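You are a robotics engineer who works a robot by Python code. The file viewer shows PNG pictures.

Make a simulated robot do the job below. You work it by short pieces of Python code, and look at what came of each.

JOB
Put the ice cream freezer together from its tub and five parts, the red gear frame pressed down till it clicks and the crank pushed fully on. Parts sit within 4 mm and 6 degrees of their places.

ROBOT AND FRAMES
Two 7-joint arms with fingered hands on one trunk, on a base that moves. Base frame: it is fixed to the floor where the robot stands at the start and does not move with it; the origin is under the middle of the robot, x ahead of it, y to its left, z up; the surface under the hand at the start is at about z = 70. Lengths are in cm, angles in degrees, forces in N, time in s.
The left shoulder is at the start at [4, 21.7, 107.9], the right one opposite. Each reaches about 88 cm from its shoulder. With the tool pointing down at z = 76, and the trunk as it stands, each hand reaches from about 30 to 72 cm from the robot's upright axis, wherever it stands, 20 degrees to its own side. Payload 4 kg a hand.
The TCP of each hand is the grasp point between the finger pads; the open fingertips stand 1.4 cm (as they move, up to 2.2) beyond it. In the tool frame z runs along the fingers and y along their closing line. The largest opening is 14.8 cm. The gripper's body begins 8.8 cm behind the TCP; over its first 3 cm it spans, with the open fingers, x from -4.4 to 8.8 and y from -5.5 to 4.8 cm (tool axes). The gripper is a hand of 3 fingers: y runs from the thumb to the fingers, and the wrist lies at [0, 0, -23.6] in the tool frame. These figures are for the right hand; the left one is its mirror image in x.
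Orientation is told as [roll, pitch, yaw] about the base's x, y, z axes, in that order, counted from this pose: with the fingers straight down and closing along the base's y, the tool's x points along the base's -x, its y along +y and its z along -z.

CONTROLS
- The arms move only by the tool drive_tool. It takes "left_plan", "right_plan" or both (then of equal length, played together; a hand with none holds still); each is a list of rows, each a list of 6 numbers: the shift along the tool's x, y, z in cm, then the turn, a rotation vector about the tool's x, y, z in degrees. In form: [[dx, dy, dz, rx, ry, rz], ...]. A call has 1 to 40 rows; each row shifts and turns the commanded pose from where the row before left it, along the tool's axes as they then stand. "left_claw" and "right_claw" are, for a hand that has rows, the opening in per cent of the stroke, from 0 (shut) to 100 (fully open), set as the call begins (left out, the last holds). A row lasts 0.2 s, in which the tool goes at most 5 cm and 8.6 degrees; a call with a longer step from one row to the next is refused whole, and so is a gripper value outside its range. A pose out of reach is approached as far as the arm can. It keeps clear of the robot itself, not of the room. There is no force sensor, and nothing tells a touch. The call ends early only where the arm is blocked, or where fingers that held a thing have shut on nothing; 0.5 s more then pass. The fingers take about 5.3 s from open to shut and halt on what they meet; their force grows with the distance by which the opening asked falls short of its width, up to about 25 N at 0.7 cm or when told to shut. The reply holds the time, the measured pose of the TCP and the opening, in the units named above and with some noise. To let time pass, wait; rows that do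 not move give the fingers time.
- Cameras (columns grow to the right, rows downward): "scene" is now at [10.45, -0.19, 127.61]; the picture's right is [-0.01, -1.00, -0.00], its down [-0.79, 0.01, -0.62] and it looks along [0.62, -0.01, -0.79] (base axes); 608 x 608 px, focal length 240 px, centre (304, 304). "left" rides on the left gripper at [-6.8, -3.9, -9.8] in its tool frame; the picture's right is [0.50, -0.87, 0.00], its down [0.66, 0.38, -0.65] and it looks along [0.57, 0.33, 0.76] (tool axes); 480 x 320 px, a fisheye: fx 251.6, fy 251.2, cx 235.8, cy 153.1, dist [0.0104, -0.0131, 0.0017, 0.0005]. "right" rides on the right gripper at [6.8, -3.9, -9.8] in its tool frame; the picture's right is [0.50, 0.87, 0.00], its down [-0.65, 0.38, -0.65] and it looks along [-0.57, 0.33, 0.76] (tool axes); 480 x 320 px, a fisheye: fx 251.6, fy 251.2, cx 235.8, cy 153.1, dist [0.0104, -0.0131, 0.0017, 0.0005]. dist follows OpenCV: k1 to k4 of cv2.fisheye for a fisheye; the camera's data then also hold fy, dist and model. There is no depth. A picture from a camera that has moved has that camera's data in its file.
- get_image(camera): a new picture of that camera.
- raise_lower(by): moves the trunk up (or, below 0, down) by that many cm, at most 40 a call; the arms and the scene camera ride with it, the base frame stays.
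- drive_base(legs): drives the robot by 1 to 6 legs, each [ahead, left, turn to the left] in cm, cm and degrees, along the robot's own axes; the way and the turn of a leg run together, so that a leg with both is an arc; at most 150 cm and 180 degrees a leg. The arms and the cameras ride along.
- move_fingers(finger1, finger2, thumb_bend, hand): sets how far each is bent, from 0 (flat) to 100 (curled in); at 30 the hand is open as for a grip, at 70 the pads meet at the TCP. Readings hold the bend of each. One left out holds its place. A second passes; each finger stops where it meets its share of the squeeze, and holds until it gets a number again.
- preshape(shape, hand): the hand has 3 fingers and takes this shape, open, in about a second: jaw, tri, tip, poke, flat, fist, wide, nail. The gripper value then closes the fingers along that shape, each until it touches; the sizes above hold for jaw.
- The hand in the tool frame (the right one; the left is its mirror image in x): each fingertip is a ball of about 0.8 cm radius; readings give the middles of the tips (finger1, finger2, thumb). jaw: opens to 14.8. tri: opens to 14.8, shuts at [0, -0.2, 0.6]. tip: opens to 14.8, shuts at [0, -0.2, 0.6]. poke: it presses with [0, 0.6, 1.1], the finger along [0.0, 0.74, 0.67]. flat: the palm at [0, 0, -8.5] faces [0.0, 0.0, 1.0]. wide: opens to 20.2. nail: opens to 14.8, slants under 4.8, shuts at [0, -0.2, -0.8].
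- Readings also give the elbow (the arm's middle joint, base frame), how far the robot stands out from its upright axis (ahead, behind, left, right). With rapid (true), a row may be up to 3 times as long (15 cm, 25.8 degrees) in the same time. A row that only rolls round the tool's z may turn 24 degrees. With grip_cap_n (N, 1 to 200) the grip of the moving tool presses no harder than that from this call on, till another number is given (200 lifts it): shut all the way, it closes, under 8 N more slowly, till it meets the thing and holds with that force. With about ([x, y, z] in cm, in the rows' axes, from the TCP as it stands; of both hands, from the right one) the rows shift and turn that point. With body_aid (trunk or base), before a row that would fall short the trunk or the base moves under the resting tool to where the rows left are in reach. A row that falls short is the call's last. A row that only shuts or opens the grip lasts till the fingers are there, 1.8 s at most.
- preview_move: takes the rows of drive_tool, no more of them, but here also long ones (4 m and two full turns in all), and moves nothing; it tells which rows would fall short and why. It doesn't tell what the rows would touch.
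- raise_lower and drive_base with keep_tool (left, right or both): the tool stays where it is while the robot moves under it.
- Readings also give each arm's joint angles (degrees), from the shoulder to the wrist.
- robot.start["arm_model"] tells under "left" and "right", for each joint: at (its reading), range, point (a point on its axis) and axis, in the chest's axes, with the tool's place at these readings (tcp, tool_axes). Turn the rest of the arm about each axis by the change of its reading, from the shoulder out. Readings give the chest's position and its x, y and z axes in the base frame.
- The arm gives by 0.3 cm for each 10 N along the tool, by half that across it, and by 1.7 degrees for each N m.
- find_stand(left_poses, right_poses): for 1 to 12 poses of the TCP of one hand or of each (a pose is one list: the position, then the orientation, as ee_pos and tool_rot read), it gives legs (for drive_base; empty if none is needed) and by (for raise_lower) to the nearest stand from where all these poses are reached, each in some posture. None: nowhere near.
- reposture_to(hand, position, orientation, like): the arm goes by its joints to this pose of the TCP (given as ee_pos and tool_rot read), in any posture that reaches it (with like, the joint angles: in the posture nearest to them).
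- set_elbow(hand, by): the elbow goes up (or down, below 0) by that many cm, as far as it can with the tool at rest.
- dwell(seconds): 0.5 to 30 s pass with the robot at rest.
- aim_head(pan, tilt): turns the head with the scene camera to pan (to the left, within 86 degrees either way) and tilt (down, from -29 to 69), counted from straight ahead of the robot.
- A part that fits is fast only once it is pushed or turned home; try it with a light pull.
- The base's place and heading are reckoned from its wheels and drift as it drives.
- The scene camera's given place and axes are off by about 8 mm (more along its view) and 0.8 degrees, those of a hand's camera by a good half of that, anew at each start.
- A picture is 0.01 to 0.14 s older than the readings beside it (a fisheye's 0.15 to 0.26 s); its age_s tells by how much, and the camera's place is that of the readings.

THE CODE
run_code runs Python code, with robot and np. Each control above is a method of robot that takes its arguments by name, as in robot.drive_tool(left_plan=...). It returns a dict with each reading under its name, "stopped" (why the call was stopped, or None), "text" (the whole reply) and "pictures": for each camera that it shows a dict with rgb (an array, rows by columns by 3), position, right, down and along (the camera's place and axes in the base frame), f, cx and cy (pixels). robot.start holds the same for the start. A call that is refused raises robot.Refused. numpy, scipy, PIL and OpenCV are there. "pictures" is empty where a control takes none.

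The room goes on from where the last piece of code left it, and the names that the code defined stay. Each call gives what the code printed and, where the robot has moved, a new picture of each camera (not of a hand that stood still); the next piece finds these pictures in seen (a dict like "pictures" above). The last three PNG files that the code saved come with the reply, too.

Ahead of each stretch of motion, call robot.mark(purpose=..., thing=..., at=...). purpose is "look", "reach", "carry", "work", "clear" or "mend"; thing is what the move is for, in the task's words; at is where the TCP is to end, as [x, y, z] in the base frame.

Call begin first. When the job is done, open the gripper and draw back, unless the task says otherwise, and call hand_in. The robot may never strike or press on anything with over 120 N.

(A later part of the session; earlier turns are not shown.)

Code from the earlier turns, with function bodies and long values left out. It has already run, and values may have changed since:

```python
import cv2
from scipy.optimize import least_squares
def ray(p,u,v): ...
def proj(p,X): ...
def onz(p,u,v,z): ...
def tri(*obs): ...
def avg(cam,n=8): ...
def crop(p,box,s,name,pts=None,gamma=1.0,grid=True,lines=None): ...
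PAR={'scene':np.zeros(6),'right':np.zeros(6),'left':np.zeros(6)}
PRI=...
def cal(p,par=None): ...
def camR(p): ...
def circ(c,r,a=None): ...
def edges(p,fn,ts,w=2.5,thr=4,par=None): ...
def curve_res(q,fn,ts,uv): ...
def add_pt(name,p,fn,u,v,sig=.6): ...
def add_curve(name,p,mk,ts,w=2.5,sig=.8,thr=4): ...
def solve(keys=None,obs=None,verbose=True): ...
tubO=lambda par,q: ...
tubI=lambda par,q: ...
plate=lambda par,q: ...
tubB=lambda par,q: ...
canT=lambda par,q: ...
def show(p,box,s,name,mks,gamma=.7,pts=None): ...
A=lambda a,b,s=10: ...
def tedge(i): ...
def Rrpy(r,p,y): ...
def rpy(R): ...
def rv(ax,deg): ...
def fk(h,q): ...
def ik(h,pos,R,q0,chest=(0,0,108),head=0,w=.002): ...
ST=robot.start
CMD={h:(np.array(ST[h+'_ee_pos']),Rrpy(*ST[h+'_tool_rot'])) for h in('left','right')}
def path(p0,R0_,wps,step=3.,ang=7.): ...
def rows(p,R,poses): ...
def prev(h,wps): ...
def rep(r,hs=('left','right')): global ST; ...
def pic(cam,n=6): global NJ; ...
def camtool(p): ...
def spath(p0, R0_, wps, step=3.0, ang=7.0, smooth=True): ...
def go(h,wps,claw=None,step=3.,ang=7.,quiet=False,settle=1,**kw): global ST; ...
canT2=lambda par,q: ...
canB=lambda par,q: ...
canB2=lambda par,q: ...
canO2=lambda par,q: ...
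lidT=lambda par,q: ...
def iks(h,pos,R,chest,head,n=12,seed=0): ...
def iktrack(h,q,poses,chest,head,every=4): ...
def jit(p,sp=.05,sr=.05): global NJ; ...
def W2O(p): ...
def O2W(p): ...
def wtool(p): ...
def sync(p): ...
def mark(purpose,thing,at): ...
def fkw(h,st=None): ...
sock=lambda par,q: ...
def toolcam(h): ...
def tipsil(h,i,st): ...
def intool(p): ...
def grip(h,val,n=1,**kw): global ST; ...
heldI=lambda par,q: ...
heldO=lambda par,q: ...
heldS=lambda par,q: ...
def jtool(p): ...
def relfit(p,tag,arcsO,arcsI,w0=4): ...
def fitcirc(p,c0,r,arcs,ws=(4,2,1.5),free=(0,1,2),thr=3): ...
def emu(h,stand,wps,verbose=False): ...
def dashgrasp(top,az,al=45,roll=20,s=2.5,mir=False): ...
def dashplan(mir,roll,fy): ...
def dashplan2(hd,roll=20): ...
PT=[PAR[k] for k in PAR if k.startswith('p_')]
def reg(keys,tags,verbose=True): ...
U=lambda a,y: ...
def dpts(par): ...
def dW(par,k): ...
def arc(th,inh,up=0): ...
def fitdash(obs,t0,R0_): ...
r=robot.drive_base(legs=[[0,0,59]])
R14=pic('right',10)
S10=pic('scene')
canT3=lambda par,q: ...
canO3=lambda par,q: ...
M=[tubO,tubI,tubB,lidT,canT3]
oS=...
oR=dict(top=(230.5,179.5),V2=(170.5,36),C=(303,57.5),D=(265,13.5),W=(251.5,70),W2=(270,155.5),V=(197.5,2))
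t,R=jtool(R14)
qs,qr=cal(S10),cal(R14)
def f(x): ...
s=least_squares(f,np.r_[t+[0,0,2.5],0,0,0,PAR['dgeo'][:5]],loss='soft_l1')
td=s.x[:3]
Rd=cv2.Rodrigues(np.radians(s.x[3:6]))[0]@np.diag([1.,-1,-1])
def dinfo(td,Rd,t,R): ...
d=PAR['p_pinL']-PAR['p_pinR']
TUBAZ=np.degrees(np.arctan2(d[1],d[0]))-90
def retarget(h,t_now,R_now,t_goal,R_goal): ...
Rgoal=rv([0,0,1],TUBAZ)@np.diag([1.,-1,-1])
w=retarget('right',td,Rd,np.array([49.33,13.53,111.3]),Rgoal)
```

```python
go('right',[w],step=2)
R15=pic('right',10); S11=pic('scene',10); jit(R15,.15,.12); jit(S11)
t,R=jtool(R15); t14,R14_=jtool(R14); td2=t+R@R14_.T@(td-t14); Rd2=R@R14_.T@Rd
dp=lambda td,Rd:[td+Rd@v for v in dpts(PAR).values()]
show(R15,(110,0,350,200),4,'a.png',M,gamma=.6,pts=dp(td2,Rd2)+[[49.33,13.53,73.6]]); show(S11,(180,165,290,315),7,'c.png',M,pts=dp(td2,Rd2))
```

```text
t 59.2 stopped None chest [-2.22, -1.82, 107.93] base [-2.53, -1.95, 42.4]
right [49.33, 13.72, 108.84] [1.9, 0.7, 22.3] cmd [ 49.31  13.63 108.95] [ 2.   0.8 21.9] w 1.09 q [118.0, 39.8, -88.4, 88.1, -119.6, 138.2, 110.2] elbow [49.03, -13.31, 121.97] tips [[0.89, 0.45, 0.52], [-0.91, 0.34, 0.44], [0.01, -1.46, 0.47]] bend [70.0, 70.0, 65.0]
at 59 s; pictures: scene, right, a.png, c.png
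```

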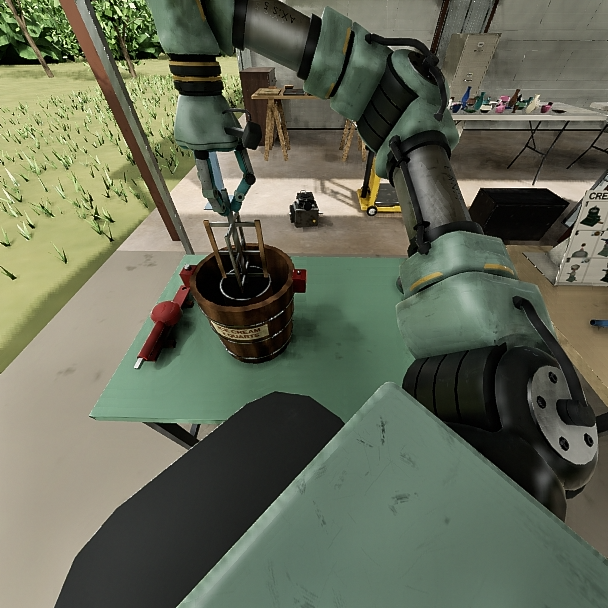

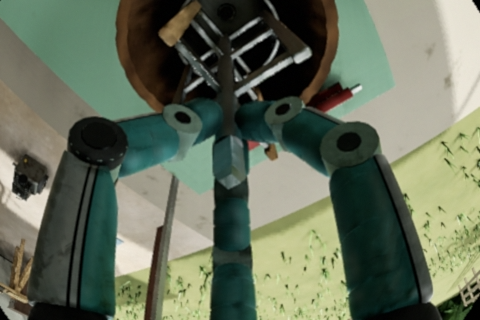

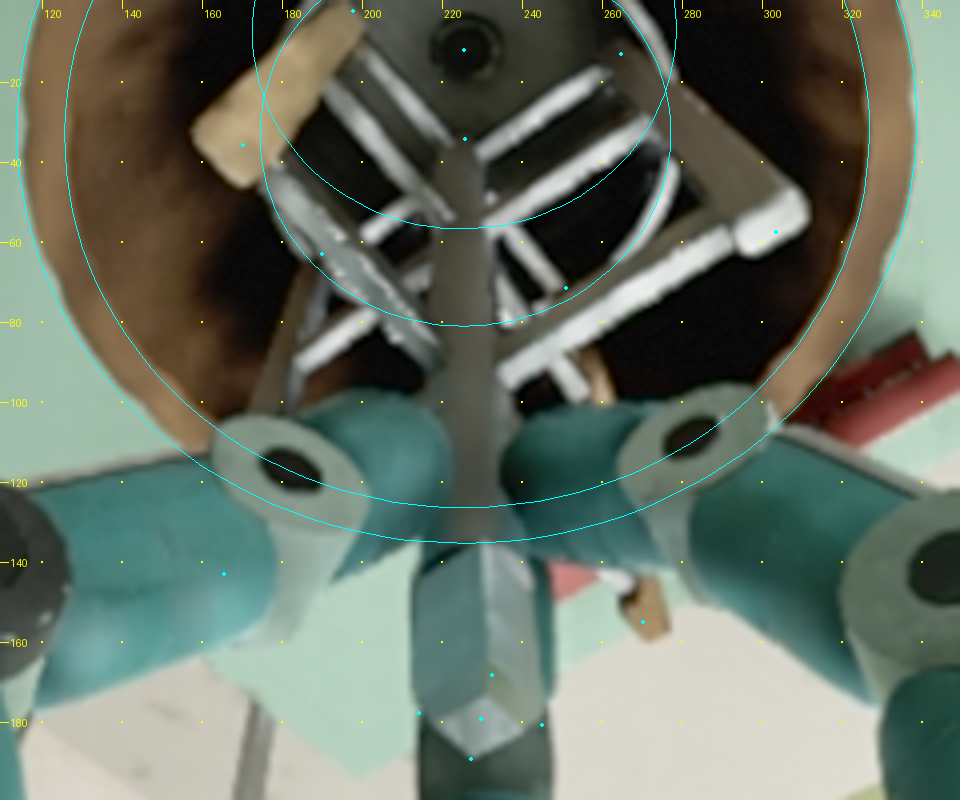

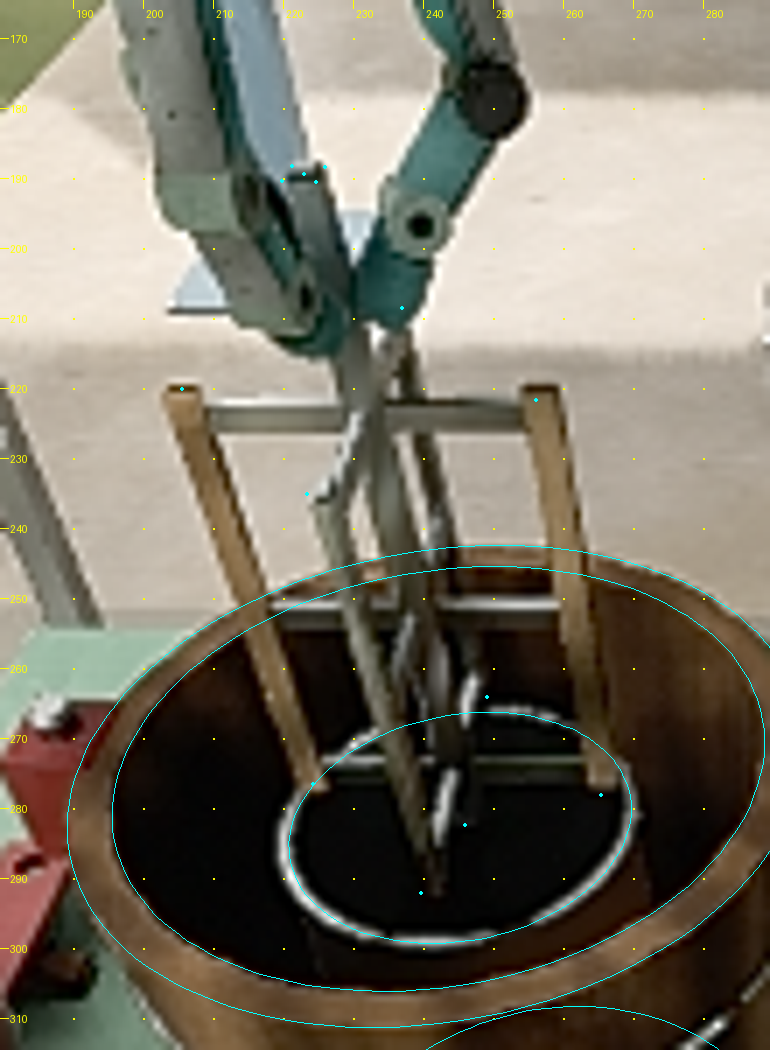

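```python
c=CMD['right'][0]
go('right',[(c+[-.05,.03,-3],None,1.0),(c+[-.05,.03,-15.5],None,2.5)])
R16=pic('right',10); S12=pic('scene',10); jit(R16,.15,.12); jit(S12)
relfit(R16,'R16',np.r_[A(0,40,5),A(65,100,5),A(150,180,5)],np.r_[A(0,40,5),A(65,100,5),A(150,180,5)],3)
t,R=jtool(R16); td2=t+R@R14_.T@(td-t14); Rd2=R@R14_.T@Rd; dinfo(td2,Rd2,t,R)
show(R16,(0,0,480,320),2,'b.png',M,gamma=.6)
show(R16,(130,0,330,200),5,'a.png',[],gamma=.45,pts=dp(td2,Rd2)+[[49.33,13.53,73.6]]); show(S12,(180,215,290,315),7,'c.png',M,pts=dp(td2,Rd2))
```

```text
t: 61.6
left_ee_pos: [9.23, 63.75, 102.15]
left_tool_rot: [-0.1, -0.2, 162.4]
left_grip_width: 14.77
left_shape: jaw
left_bend: [30.0, 30.0, 30.0]
left_fingertips: [[-7.08, 4.09, 0.62], [7.09, 4.2, 0.59], [0.04, -8.13, 0.59]]
left_joint angles: [120.6, 50.7, -108.7, 74.4, -117.4, 125.0, 8.2]
left_elbow: [-15.3, 51.54, 119.62]
right_ee_pos: [48.86, 14.17, 102.7]
right_tool_rot: [3.2, 0.0, 22.2]
right_grip_width: 0.97
right_shape: jaw
right_bend: [71.0, 73.0, 68.0]
right_fingertips: [[1.3, -0.96, 0.25], [0.01, 0.92, 0.16], [-0.04, -0.56, 0.15]]
right_joint angles: [108.4, 43.0, -83.5, 96.4, -120.6, 130.7, 119.6]
right_elbow: [50.44, -14.01, 117.22]
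right joints allow a turn about the tool's z of: [70.0, -290.0]
trunk travel left (down, up): [-24.9, 25.6]
robot x, y, heading: [-2.53, -1.96, 42.4]
stands out: [61.0, 27.6, 55.3, 51.4]
chest position: [-2.19, -1.89, 108.01]
chest axes: [[0.7393, 0.6734, -0.0017], [-0.6734, 0.7393, -0.0005], [0.0009, 0.0015, 1.0]]
head pan, tilt: [-42.0, 48.1]
stopped in row 9 (right hand): the arm was blocked; the commanded pose is now the measured one
t 61.6 stopped stopped in row 9 (right hand): the arm was blocked; the commanded pose is now the measured one chest [-2.19, -1.89, 108.01] base [-2.53, -1.96, 42.4]
right [48.86, 14.17, 102.7] [3.2, 0.0, 22.2] cmd [49.26 13.66 93.45] [ 2.   0.8 21.9] w 0.97 q [108.4, 43.0, -83.5, 96.4, -120.6, 130.7, 119.6] elbow [50.44, -14.01, 117.22] tips [[1.3, -0.96, 0.25], [0.01, 0.92, 0.16], [-0.04, -0.56, 0.15]] bend [71.0, 73.0, 68.0]
jit [-0.    0.05 -0.    0.01  0.    0.  ]
top [ 49.03  13.72 105.21] bot [49.12 14.26 84.1 ] axis [ 0.004  0.025 -1.   ] az -3.3 tool [ 0.03 -0.2  -2.47] [-0.014 -0.035  0.999]
at 62 s; pictures: scene, right, b.png, a.png, c.png
```

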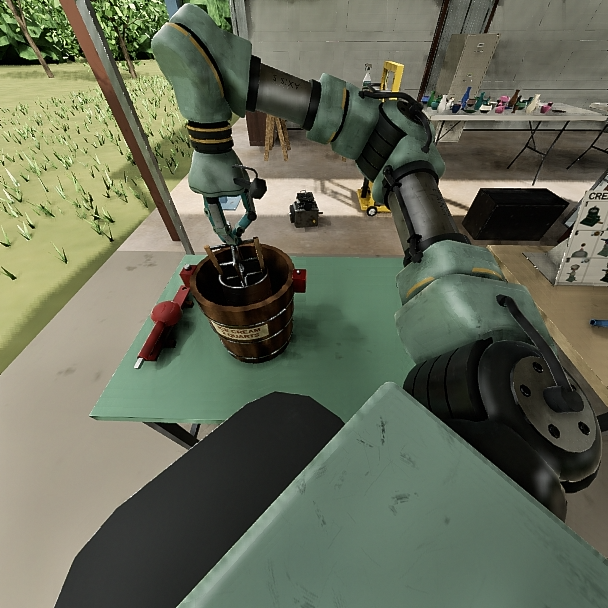

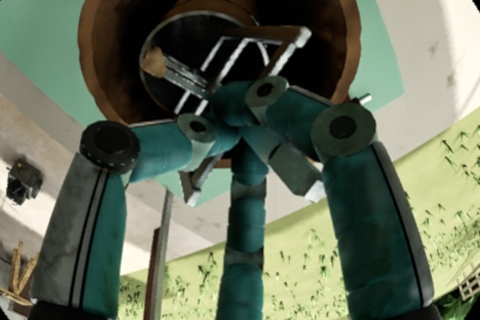

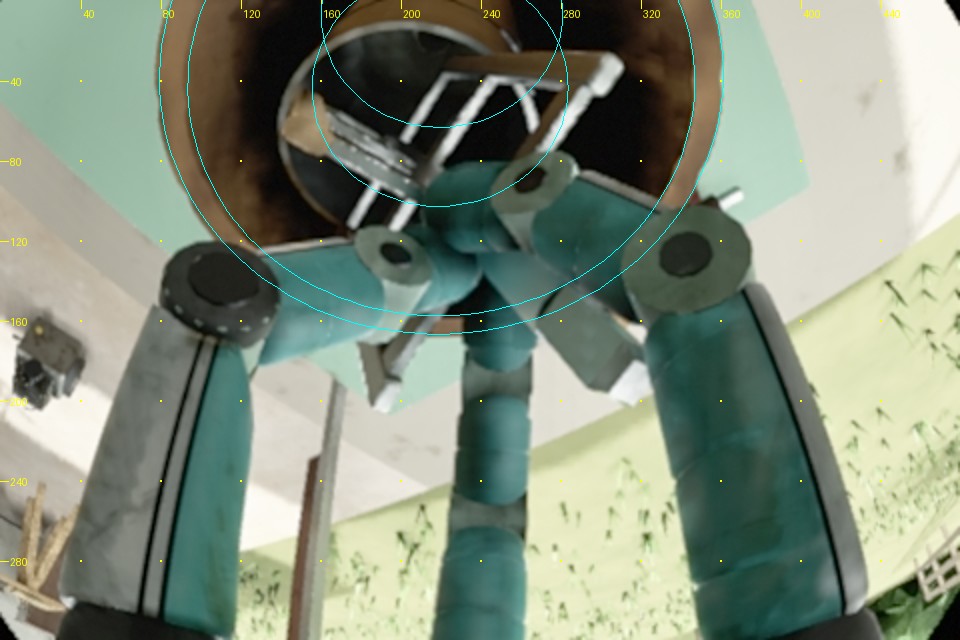

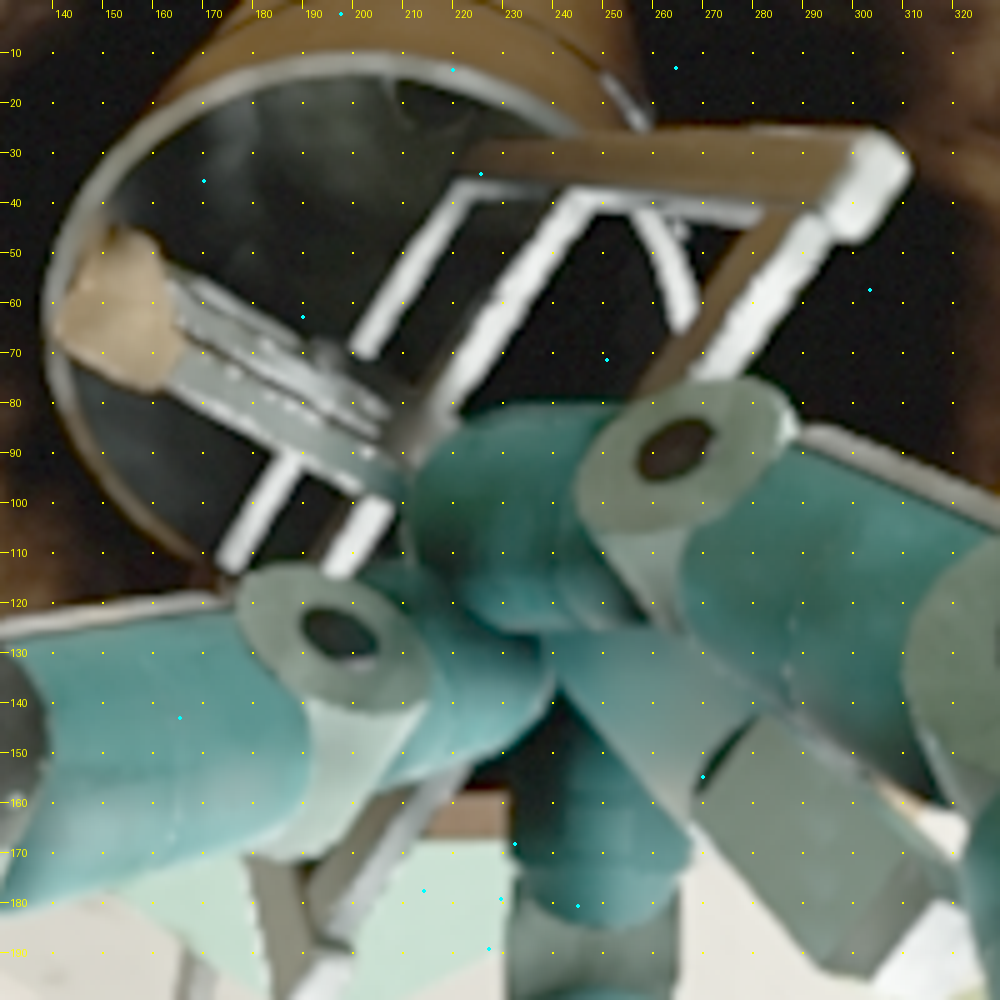

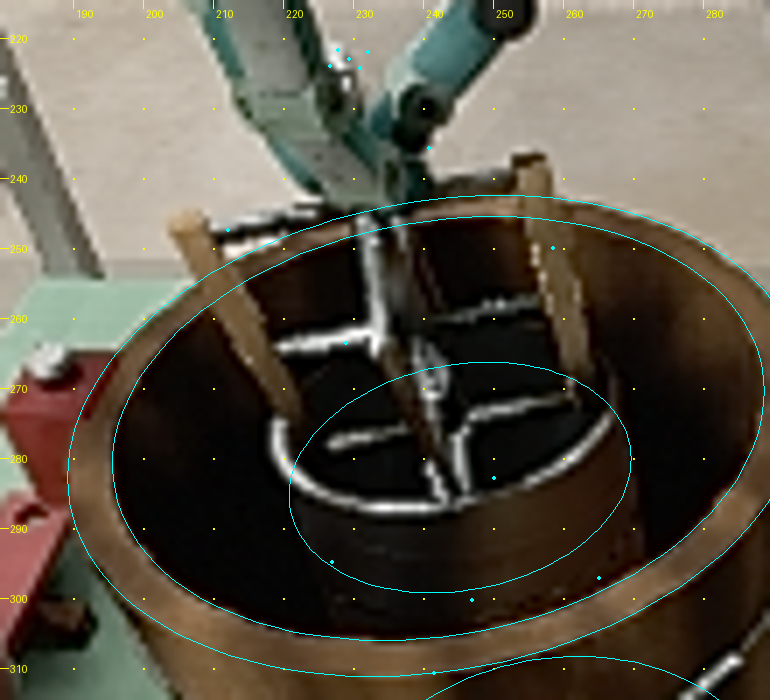

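```python
R16=pic('right',10); S12=pic('scene',10); L4=pic('left',10); jit(R16,.15,.12); jit(S12)
relfit(R16,'R16',np.r_[A(-40,15,5),A(115,160,5)],np.r_[A(-40,15,5),A(115,160,5)],3)
sync(R16); t,R=jtool(R16)
oR=dict(V2=(153,65),C=(302.5,37),D=(224,31),top=(316,191),B=(191,199))
oS=dict(W2=(206,246),V2=(255,237),top=(228,222),V=(262,272))
td,Rd=fitdash([(cal(R16),oR),(cal(S12),oS)],td2,Rd2); dinfo(td,Rd,t,R)
print({k:(td+Rd@v).round(2) for k,v in dpts(PAR).items() if k[0]!='s'})
def tcirc(x,r): 
    Rm=cv2.Rodrigues(np.radians([x[3],x[4],0.]))[0]
    return lambda a:circ([0,0,0],r,a)@Rm.T+x[:3]
ptsR=np.array([(139.5,62),(147,38),(170,19),(200,12),(225,16),(243,24),(259,43),(266,63),(142,80),(155,100),(168,110)]); ptsS=np.array([(219.3,277),(222,282.5),(230,286.3),(240,286.8),(258,281.5),(264,277),(267,272)])
def f(x):
    out=[]
    for q,pp in((cal(R16),ptsR),(cal(S12),ptsS)):
        uv=proj(q,tcirc(x,5.75)(np.arange(0,360,.25))); out+=[np.linalg.norm(uv-p,axis=1).min() for p in pp]
    return np.array(out)
s=least_squares(f,[51.5,13.5,91,0,7],diff_step=1e-3); print(s.x.round(2),s.fun.round(1)); cx=s.x
cb=cx[:3]-18.4*cv2.Rodrigues(np.radians([cx[3],cx[4],0.]))[0][:,2]; print('can bottom',cb)
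mk=[lambda par,q:tcirc(cx,5.75)]
show(R16,(130,0,330,210),5,'a.png',mk,gamma=.45,pts=dp(td,Rd)); show(S12,(195,215,285,300),10,'c.png',mk,gamma=.4,pts=dp(td,Rd))
print('tips',[(t+R@x).round(2) for x in ST['right_fingertips']])
```

```text
jit [-0.07  0.12 -0.2   0.02  0.02  0.01]
sync [ 48.93  13.99 102.75] [ 3.24  0.04 22.04]
res [-0.3  0.1  1.4 -0.4 -0.5  1.4 -0.4 -0.1  0.5 -0.3  0.  -0.2  0.6  0.3 -5.4 -0.7  2.5  0.3]
top [ 46.07  13.78 107.18] bot [53.42 14.45 87.4 ] axis [ 0.348  0.032 -0.937] az 14.1 tool [ 2.71  0.99 -4.58] [-0.335 -0.154  0.929]
{'top': array([ 46.07,  13.78, 107.18]), 'bot': array([53.42, 14.45, 87.4 ]), 'A': array([57.19, 15.48, 90.51]), 'B': array([ 52.36,  15.05, 103.51]), 'C': array([ 43.74,  12.88, 100.23]), 'D': array([48.57, 13.31, 87.23]), 'W': array([51.81, 19.  , 88.63]), 'W2': array([ 46.98,  18.56, 101.63]), 'V': array([53.94,  9.79, 89.11]), 'V2': array([ 49.12,   9.36, 102.11])}
[51.87 14.29 90.65 -4.32  8.45] [0.4 0.1 0.5 0.1 0.2 1.3 0.5 1.1 0.1 0.1 0.1 0.  0.8 0.4 0.3 0.2 0.3 0.6]
can bottom [49.16506995 12.90850889 72.50290094]
tips [array([ 48.01,  12.76, 102.25]), array([ 48.5 ,  14.97, 102.45]), array([ 49.1 ,  13.62, 102.37])]
at 62 s; pictures: a.png, c.png
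```

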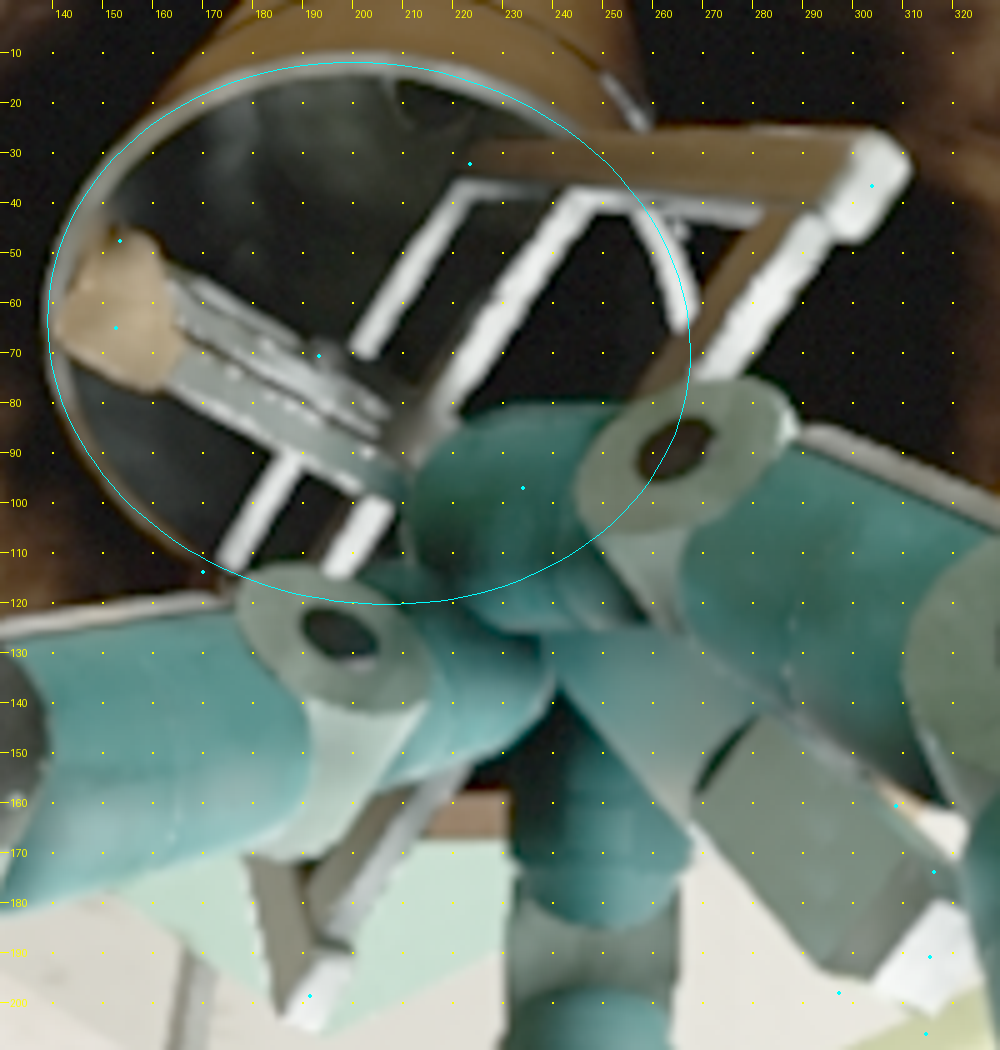

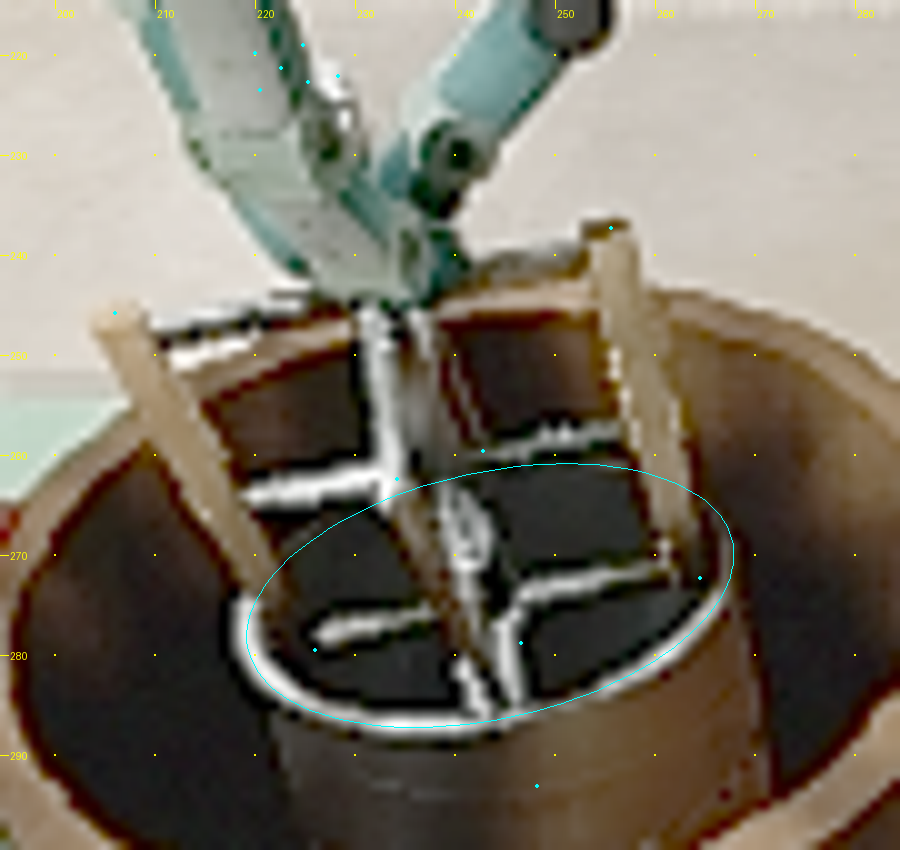

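```python
sync(R16); p,R=CMD['right']; tgt=p+R@[1.05,.25,-.7]
mark('mend','dasher',tgt)
go('right',[(tgt,None)],claw=10,step=.45,settle=2)
R17=pic('right',10); S13=pic('scene',10); jit(R17,.15,.12); jit(S13)
show(R17,(120,0,340,220),5,'a.png',mk,gamma=.45,pts=dp(td,Rd)); show(S13,(195,210,285,300),10,'c.png',mk,gamma=.5,pts=dp(td,Rd))
```

```text
sync [ 48.93  13.99 102.75] [ 3.24  0.04 22.04]
t 63.3 stopped None chest [-2.14, -1.87, 108.01] base [-2.53, -1.95, 42.4]
right [47.82, 13.9, 103.31] [3.2, 0.1, 22.2] cmd [ 47.88  13.8  103.46] [ 3.2  0.  22. ] w 1.37 q [109.0, 42.9, -82.8, 98.3, -120.1, 131.6, 121.1] elbow [50.39, -13.95, 117.67] tips [[1.48, -0.74, 0.2], [-0.22, 1.01, 0.24], [-0.02, -0.72, 0.24]] bend [71.0, 72.0, 67.0]
at 63 s; pictures: scene, right, a.png, c.png
```

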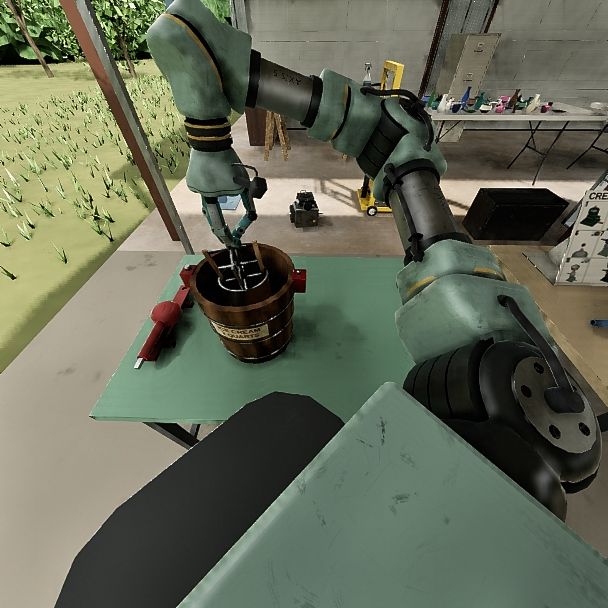

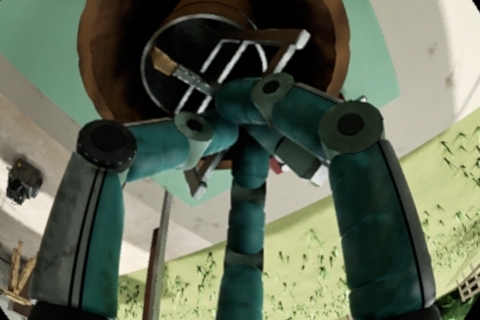

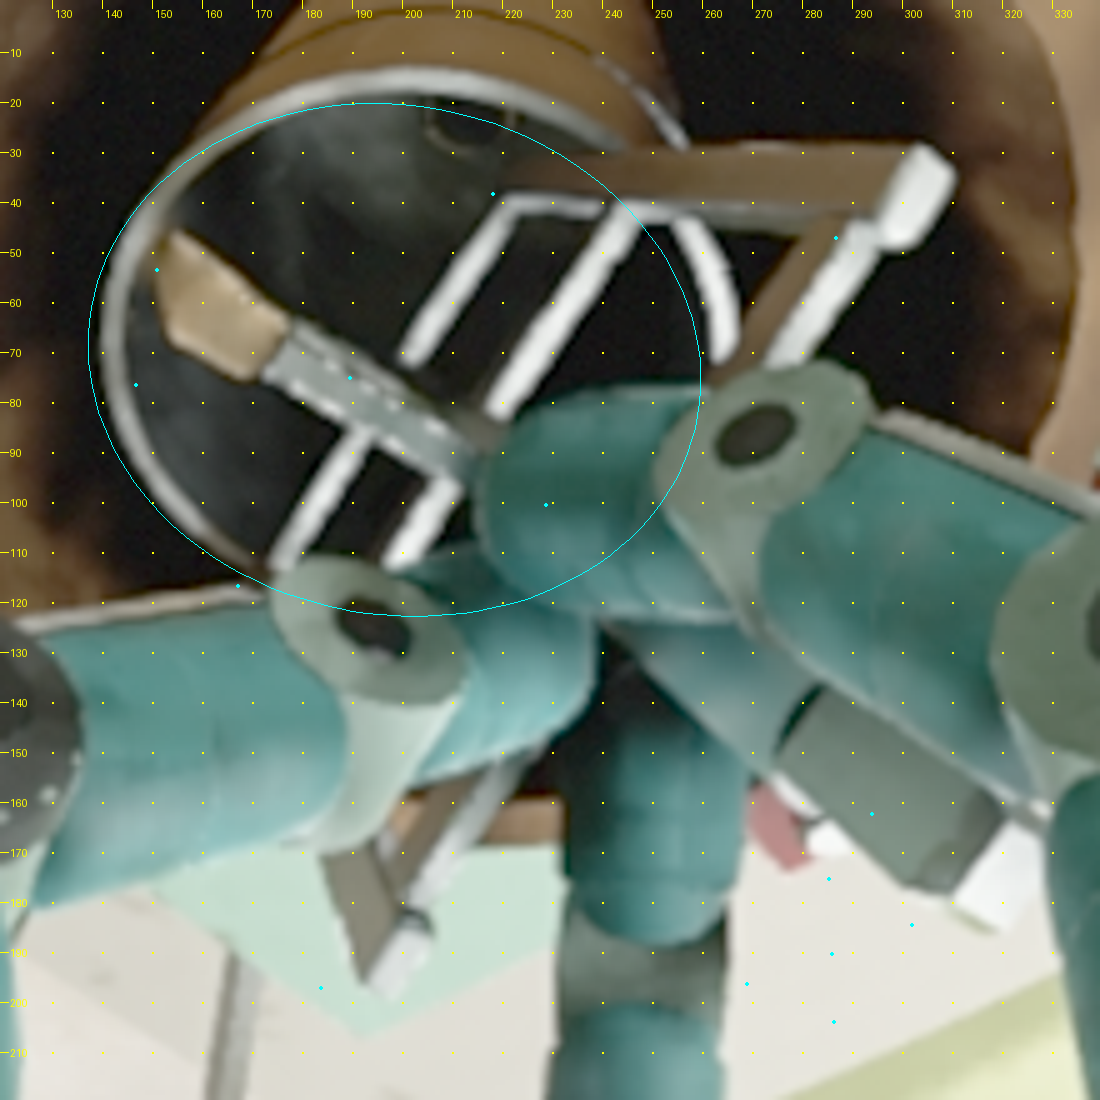

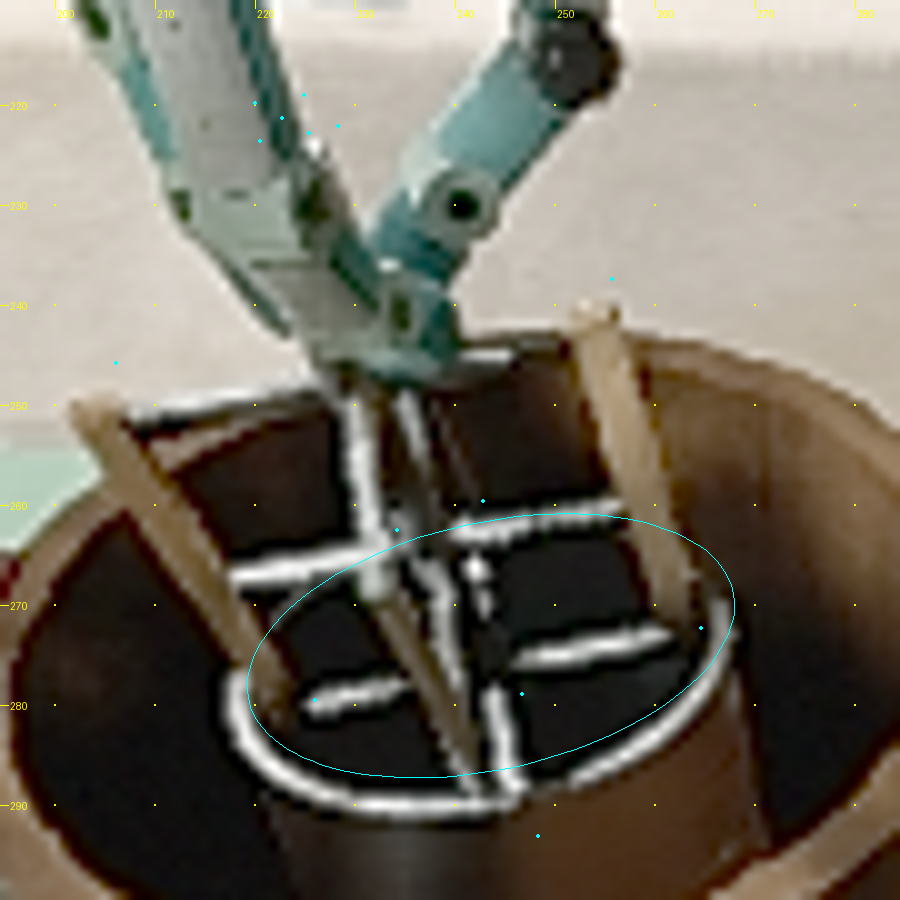

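```python
relfit(R17,'R17',np.r_[A(-40,15,5),A(115,160,5)],np.r_[A(-40,15,5),A(115,160,5)],3)
t,R=jtool(R17)
oR=dict(V2=(167,64),C=(302.5,39),D=(224,33),top=(321,175),B=(199,192),V=(155,52))
oS=dict(W2=(204,250.5),V2=(253.7,240.5))
td,Rd=fitdash([(cal(R17),oR),(cal(S13),oS)],td,Rd); dinfo(td,Rd,t,R)
print({k:(td+Rd@v).round(2) for k,v in dpts(PAR).items() if k[0]!='s'})
def fitcan(obs,x0):
    def f(x):
        out=[]
        for q,pp in obs:
            uv=proj(q,tcirc(x,5.75)(np.arange(0,360,.1))); out+=[np.linalg.norm(uv-p,axis=1).min() for p in np.array(pp)]
        return np.array(out)
    s=least_squares(f,x0,diff_step=1e-3); print(s.x.round(2),s.fun.round(1)); x=s.x
    print('can bottom',x[:3]-18.4*cv2.Rodrigues(np.radians([x[3],x[4],0.]))[0][:,2]); return x
cx=fitcan([(cal(R17),[(141.5,65),(148,41),(170,22),(200,15.3),(225,20),(240,27),(259,47),(265,68),(146,88),(156,103),(166,111)]),(cal(S13),[(218,279),(220.5,285),(230,289.5),(240,289.8),(256,286),(263,280.5),(266.5,275)])],cx)
Rc=cv2.Rodrigues(np.radians([cx[3],cx[4],0.]))[0]
for k,sg in(('A',[5.3,0]),('D',[-5.3,0]),('W',[0,-5.2]),('V',[0,5.2])):
    e=Rc.T@(td+Rd@[*sg,19.6]-cx[:3]); a=Rc.T@Rd[:,2]; x0=e-a*e[2]/a[2]; print(k,e.round(2),np.hypot(*e[:2]).round(2),'at rim',np.hypot(*x0[:2]).round(2))
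# blade outer radius from the earlier close picture
q=cal(R14); tdd,Rdd=np.array([49.11,15.28,118.45]),cv2.Rodrigues(np.radians([-1.56,-1.74,-2.61]))[0]@np.diag([1.,-1,-1])
for uv in[(308,50),(312,56.5),(295,62),(161,33),(172,25),(173,45)]:
    o,d=ray(q,*uv); o=Rdd.T@(o-tdd); d=Rdd.T@d; print(uv,(o+d*(5.67-o[2])/d[2]).round(2))
```

```text
jit [ 0.01  0.11 -0.16  0.02  0.01  0.01]
res [-1.1  0.4  1.3 -0.  -1.2  1.9 -0.1 -0.2  0.4 -0.2  0.3 -2.4 -0.4 -0.4 -0.2  0.5]
top [ 44.94  14.15 106.9 ] bot [52.85 14.56 87.33] axis [ 0.375  0.019 -0.927] az 14.1 tool [ 2.7   1.51 -3.71] [-0.355 -0.174  0.918]
{'top': array([ 44.94,  14.15, 106.9 ]), 'bot': array([52.85, 14.56, 87.33]), 'A': array([56.53, 15.6 , 90.54]), 'B': array([ 51.33,  15.33, 103.39]), 'C': array([42.8 , 13.19, 99.89]), 'D': array([48.  , 13.45, 87.04]), 'W': array([51.24, 19.14, 88.47]), 'W2': array([ 46.04,  18.87, 101.32]), 'V': array([53.29,  9.92, 89.11]), 'V2': array([ 48.09,   9.65, 101.96])}
[51.28 14.44 90.64 -2.24  5.82] [0.5 0.7 0.2 0.3 0.6 0.1 0.3 0.2 0.2 0.3 0.1 0.2 0.1 0.  0.2 0.4 0.1 0.2]
can bottom [49.41758202 13.72348507 72.34533144]
A [5.74 1.27 0.69] 5.88 at rim 6.25
D [-3.36 -0.96 -4.26] 3.5 at rim 5.75
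W [ 0.09  5.23 -2.05] 5.23 at rim 5.2
V [ 2.29 -4.92 -1.52] 5.42 at rim 5.23
(308, 50) [-5.13  0.23  5.67]
(312, 56.5) [-5.16 -0.2   5.67]
(295, 62) [-4.23  0.01  5.67]
(161, 33) [0.26 5.13 5.67]
(172, 25) [-0.41  5.09  5.67]
(173, 45) [0.21 4.28 5.67]
at 63 s; pictures: none, as the robot has not moved
```

```python
Rm=rv([0,1,0],-18)@Rrpy(2,0,22); tgt=np.array([42.7,13.2,104.0])
prev('right',[(tgt,Rm)])
mark('mend','dasher',tgt)
go('right',[(tgt,Rm)],claw=28,step=.6,settle=2)
R18=pic('right',10); S14=pic('scene',10); jit(R18,.15,.12); jit(S14)
show(R18,(120,0,340,220),5,'a.png',M,gamma=.45); show(S14,(185,215,285,315),10,'c.png',M,gamma=.5)
```

```text
every row is in reach
right fingertips at the last pose, as now bent (base frame): [[41.7, 12.0, 103.3], [42.5, 14.3, 103.7], [43.0, 12.7, 103.8]]
t 66.0 stopped None chest [-2.16, -1.86, 108.02] base [-2.53, -1.95, 42.4]
right [42.69, 13.07, 103.82] [-5.0, -16.7, 23.2] cmd [ 42.7  13.2 104. ] [ -4.9 -16.6  23. ] w 4.17 q [114.5, 38.2, -84.0, 118.6, -129.6, 135.9, 138.9] elbow [49.22, -11.57, 120.55] tips [[2.47, 1.37, 0.64], [-2.53, 1.45, 0.59], [-0.03, -2.91, 0.65]] bend [59.0, 59.0, 59.0]
at 66 s; pictures: scene, right, a.png, c.png
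```

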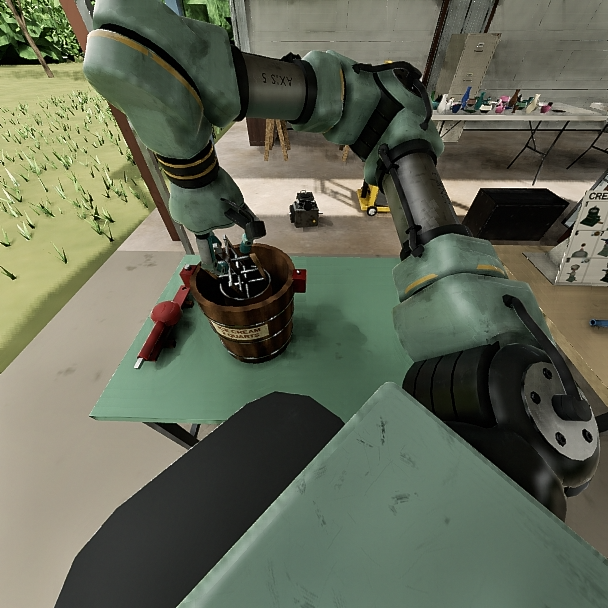

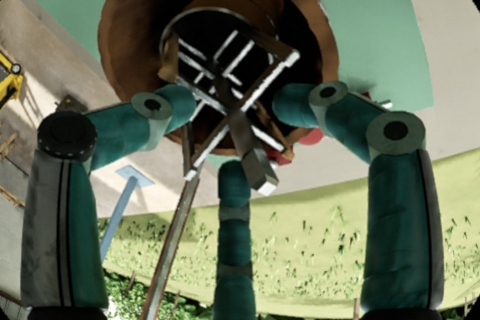

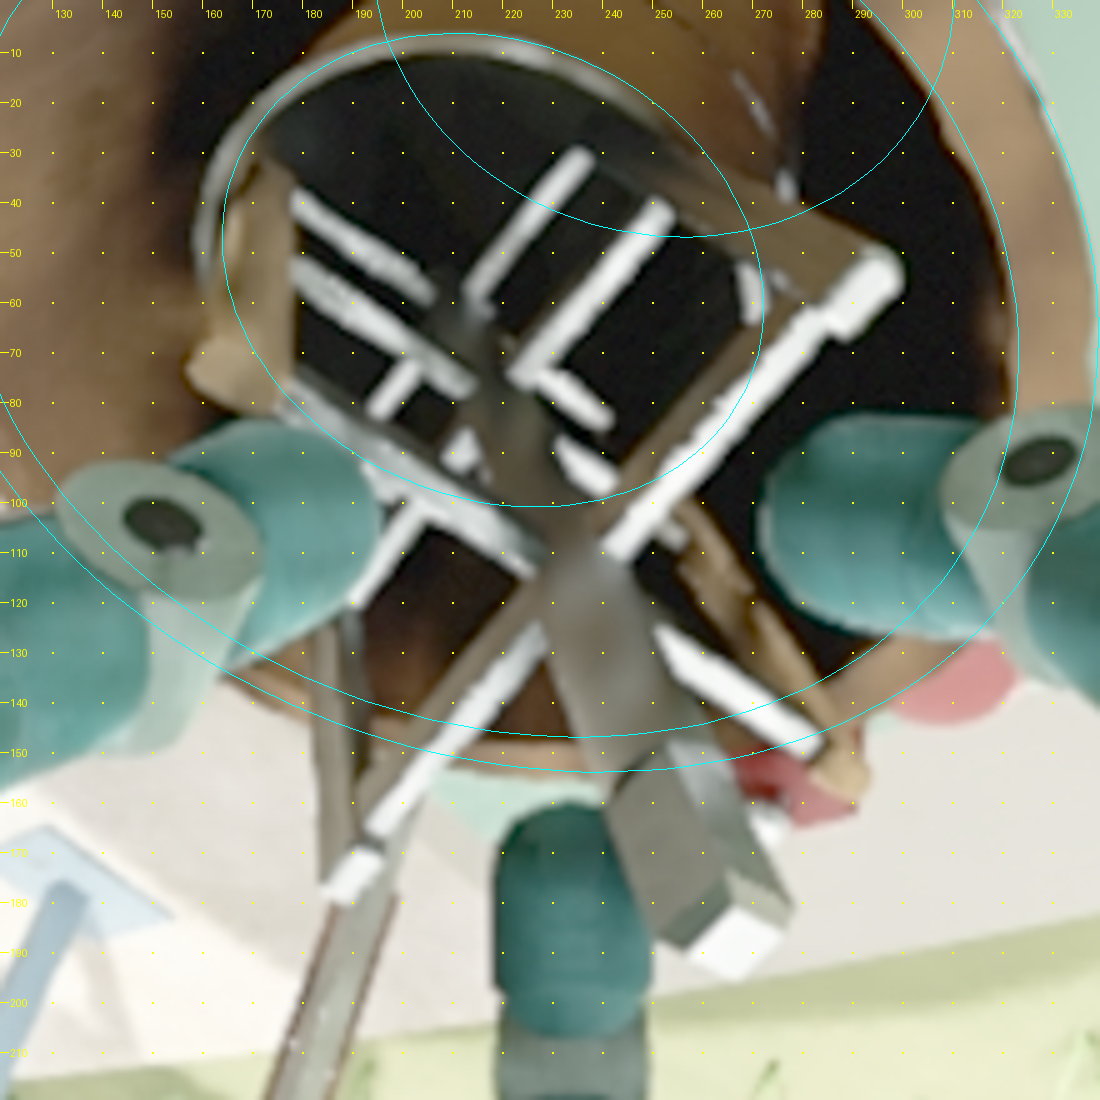

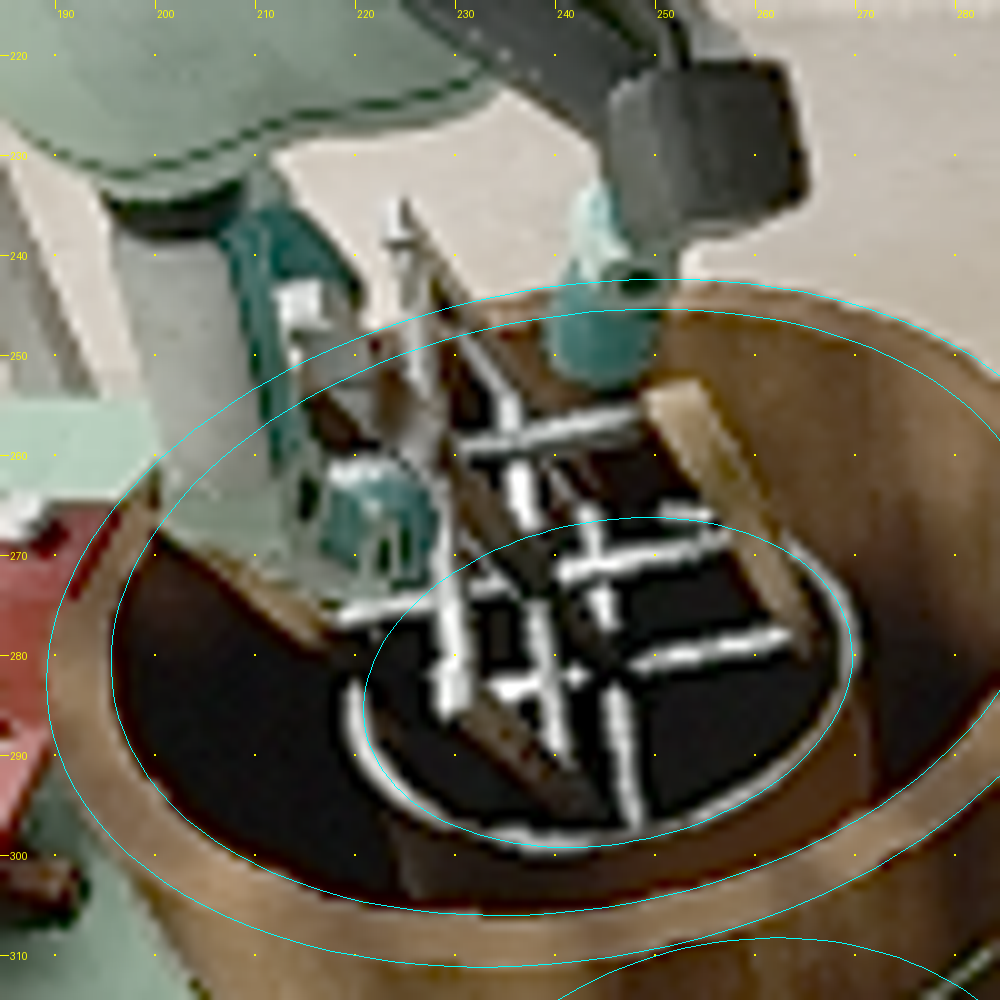

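```python
PAR[R18['jit']][:3]=0
relfit(R18,'R18',np.r_[A(-80,-15,5),A(120,165,5),A(30,45,5)],np.r_[A(-60,-15,5),A(120,165,5)],3)
t,R=jtool(R18); print(t,rpy(R))
oR=dict(V2=(167,75),C=(292,58.5),top=(266.5,188),B=(190,174.5),W2=(288,154.5))
oS=dict(V2=(252,253.7),top=(214.5,244.3),C=(229.7,283.3),B=(224,236.5))
td,Rd=fitdash([(cal(R18),oR),(cal(S14),oS)],td,Rd); dinfo(td,Rd,t,R)
print({k:(td+Rd@v).round(2) for k,v in dpts(PAR).items() if k[0]!='s'})
cx=fitcan([(cal(R18),[(160,50),(163,34),(172,20),(190,10),(210,7.7),(230,12),(248,22.5),(269,55),(270.3,62)]),(cal(S14),[(220,285),(223,292.3),(230,297),(240,298.6),(255,295.8),(263,291.3),(268,285.5),(269.7,279),(266,271.3),(253,265.7)])],[49.3,13.5,90.3,.5,.5])
for k,sg in(('A',[5.15,0]),('D',[-5.15,0]),('W',[0,-5.15]),('V',[0,5.15])):
    e=td+Rd@[*sg,19.6]-cx[:3]; a=Rd[:,2]; x0=e-a*e[2]/a[2]; print(k,e.round(2),np.hypot(*e[:2]).round(2),'at rim',np.hypot(*x0[:2]).round(2))
for s_ in(1,2,3): print(s_,(R.T@(td+s_*Rd[:,2]-t)).round(2))
show(R18,(80,0,360,220),4,'a.png',[tubO,tubI,canT3],gamma=.45,pts=dp(td,Rd))
```

```text
jit [-0.03  0.1  -0.29  0.02  0.09  0.02]
[ 42.55903367  13.1271827  103.70265901] [ -4.77954229 -16.69916733  22.99500195]
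res [ 0.1  0.5  0.  -0.4 -0.   0.1 -0.2 -0.3 -0.   0.4  0.1  0.5  0.   0.7  0.3 -0.1  0.  -0.2]
top [ 41.31  14.39 105.68] bot [51.57 13.6  87.24] axis [ 0.486 -0.038 -0.873] az 12.6 tool [ 0.06  1.47 -2.21] [-0.163 -0.143  0.976]
{'top': array([ 41.31,  14.39, 105.68]), 'bot': array([51.57, 13.6 , 87.24]), 'A': array([54.88, 14.57, 90.84]), 'B': array([ 48.15,  15.09, 102.95]), 'C': array([39.99, 13.27, 98.5 ]), 'D': array([46.72, 12.75, 86.38]), 'W': array([50.09, 18.3 , 88.02]), 'W2': array([ 43.36,  18.82, 100.13]), 'V': array([51.51,  9.02, 89.21]), 'V2': array([ 44.78,   9.54, 101.32])}
[49.66 13.67 90.14  0.57  1.14] [0.1 0.3 0.3 0.1 0.1 0.2 0.  0.4 0.1 0.1 0.  0.2 0.  0.2 0.3 0.4 0.4 0.2 0.2]
can bottom [49.29624565 13.8485371  71.73976605]
A [5.6  0.98 0.85] 5.69 at rim 6.15
D [-3.27 -1.   -4.  ] 3.42 at rim 5.55
W [ 0.39  5.04 -2.22] 5.05 at rim 5.2
V [ 1.94 -5.06 -0.93] 5.42 at rim 5.22
1 [-0.11  1.33 -1.24]
2 [-0.27  1.18 -0.26]
3 [-0.43  1.04  0.72]
at 66 s; pictures: a.png
```

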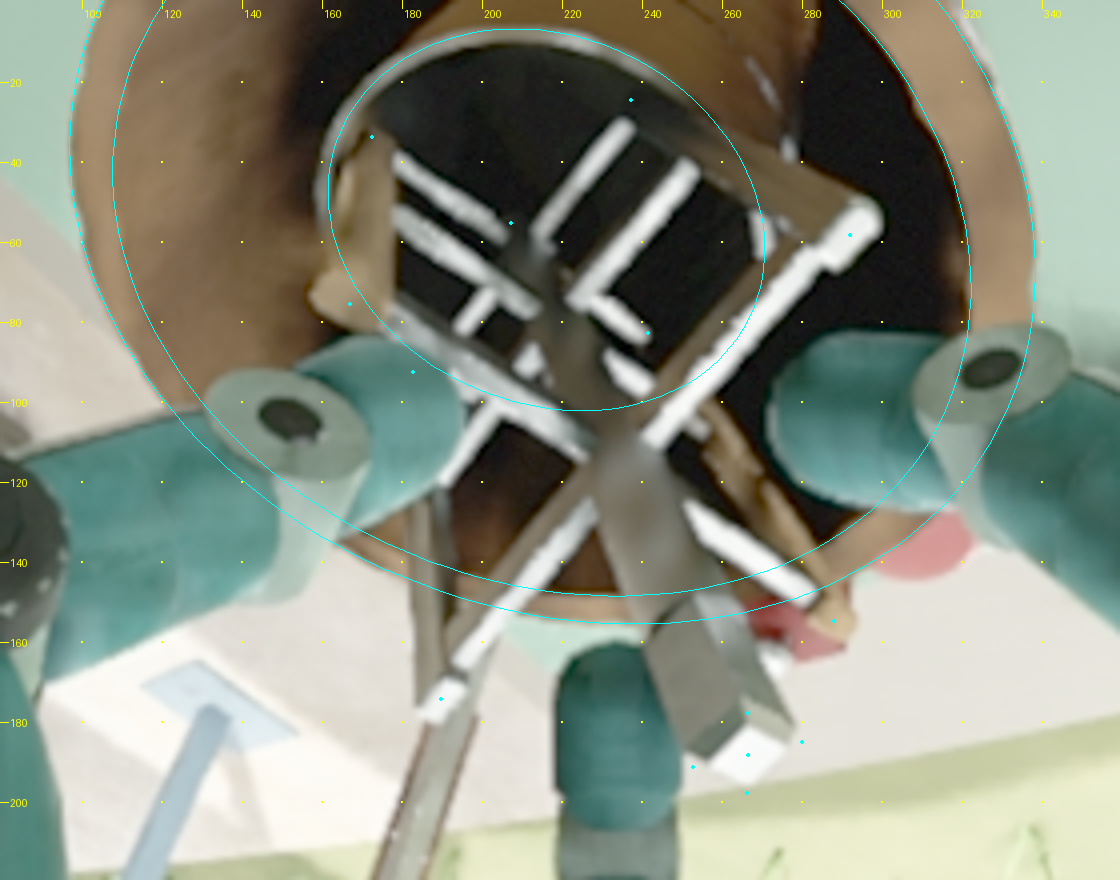

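```python
ax=np.cross(R[:,2],Rd[:,2]); Rn=rv(ax,np.degrees(np.arcsin(np.linalg.norm(ax))))@R; tn=td+3.0*Rd[:,2]-Rn@[0,-.3,.6]
w=retarget('right',t,R,tn,Rn); print(w[0],rpy(w[1])); prev('right',[w])
mark('mend','dasher',w[0])
go('right',[w],step=1,settle=0)
grip('right',0,2,grip_cap_n=14)
R19=pic('right',10); S15=pic('scene',10); jit(R19,.15,.12); jit(S15); PAR[R19['jit']][:]=PAR[R18['jit']]
show(R19,(120,0,340,220),5,'a.png',M,gamma=.45,pts=dp(td,Rd)); show(S15,(185,215,285,315),10,'c.png',M,gamma=.5,pts=dp(td,Rd))
```

```text
[ 42.46518403  14.66879157 103.83625491] [-13.83340019 -25.9383275   24.62781566]
every row is in reach
right fingertips at the last pose, as now bent (base frame): [[40.2, 15.1, 101.8], [44.3, 17.0, 104.0], [43.6, 12.1, 103.8]]
t 66.8 stopped None chest [-2.3, -1.69, 107.99] base [-2.53, -1.95, 42.4]
right [42.32, 14.5, 103.83] [-13.5, -25.8, 24.8] cmd [ 42.47  14.67 103.84] [-13.8 -25.9  24.6] w 4.16 q [119.0, 30.4, -92.0, 120.4, -136.8, 139.7, 142.9] elbow [47.34, -7.56, 123.96] tips [[2.47, 1.37, 0.64], [-2.53, 1.45, 0.59], [-0.03, -2.91, 0.65]] bend [59.0, 59.0, 59.0]
t 69.0 stopped None chest [-2.26, -1.73, 107.98] base [-2.53, -1.95, 42.4]
right [42.39, 14.53, 103.77] [-13.5, -25.7, 24.8] cmd [ 42.47  14.67 103.84] [-13.8 -25.9  24.6] w 0.98 q [118.9, 30.4, -92.0, 120.4, -136.9, 139.6, 143.0] elbow [47.34, -7.56, 123.96] tips [[0.81, 0.54, 0.49], [-0.79, 0.47, 0.61], [-0.09, -1.47, 0.51]] bend [70.0, 69.0, 66.0]
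at 69 s; pictures: scene, right, a.png, c.png
```

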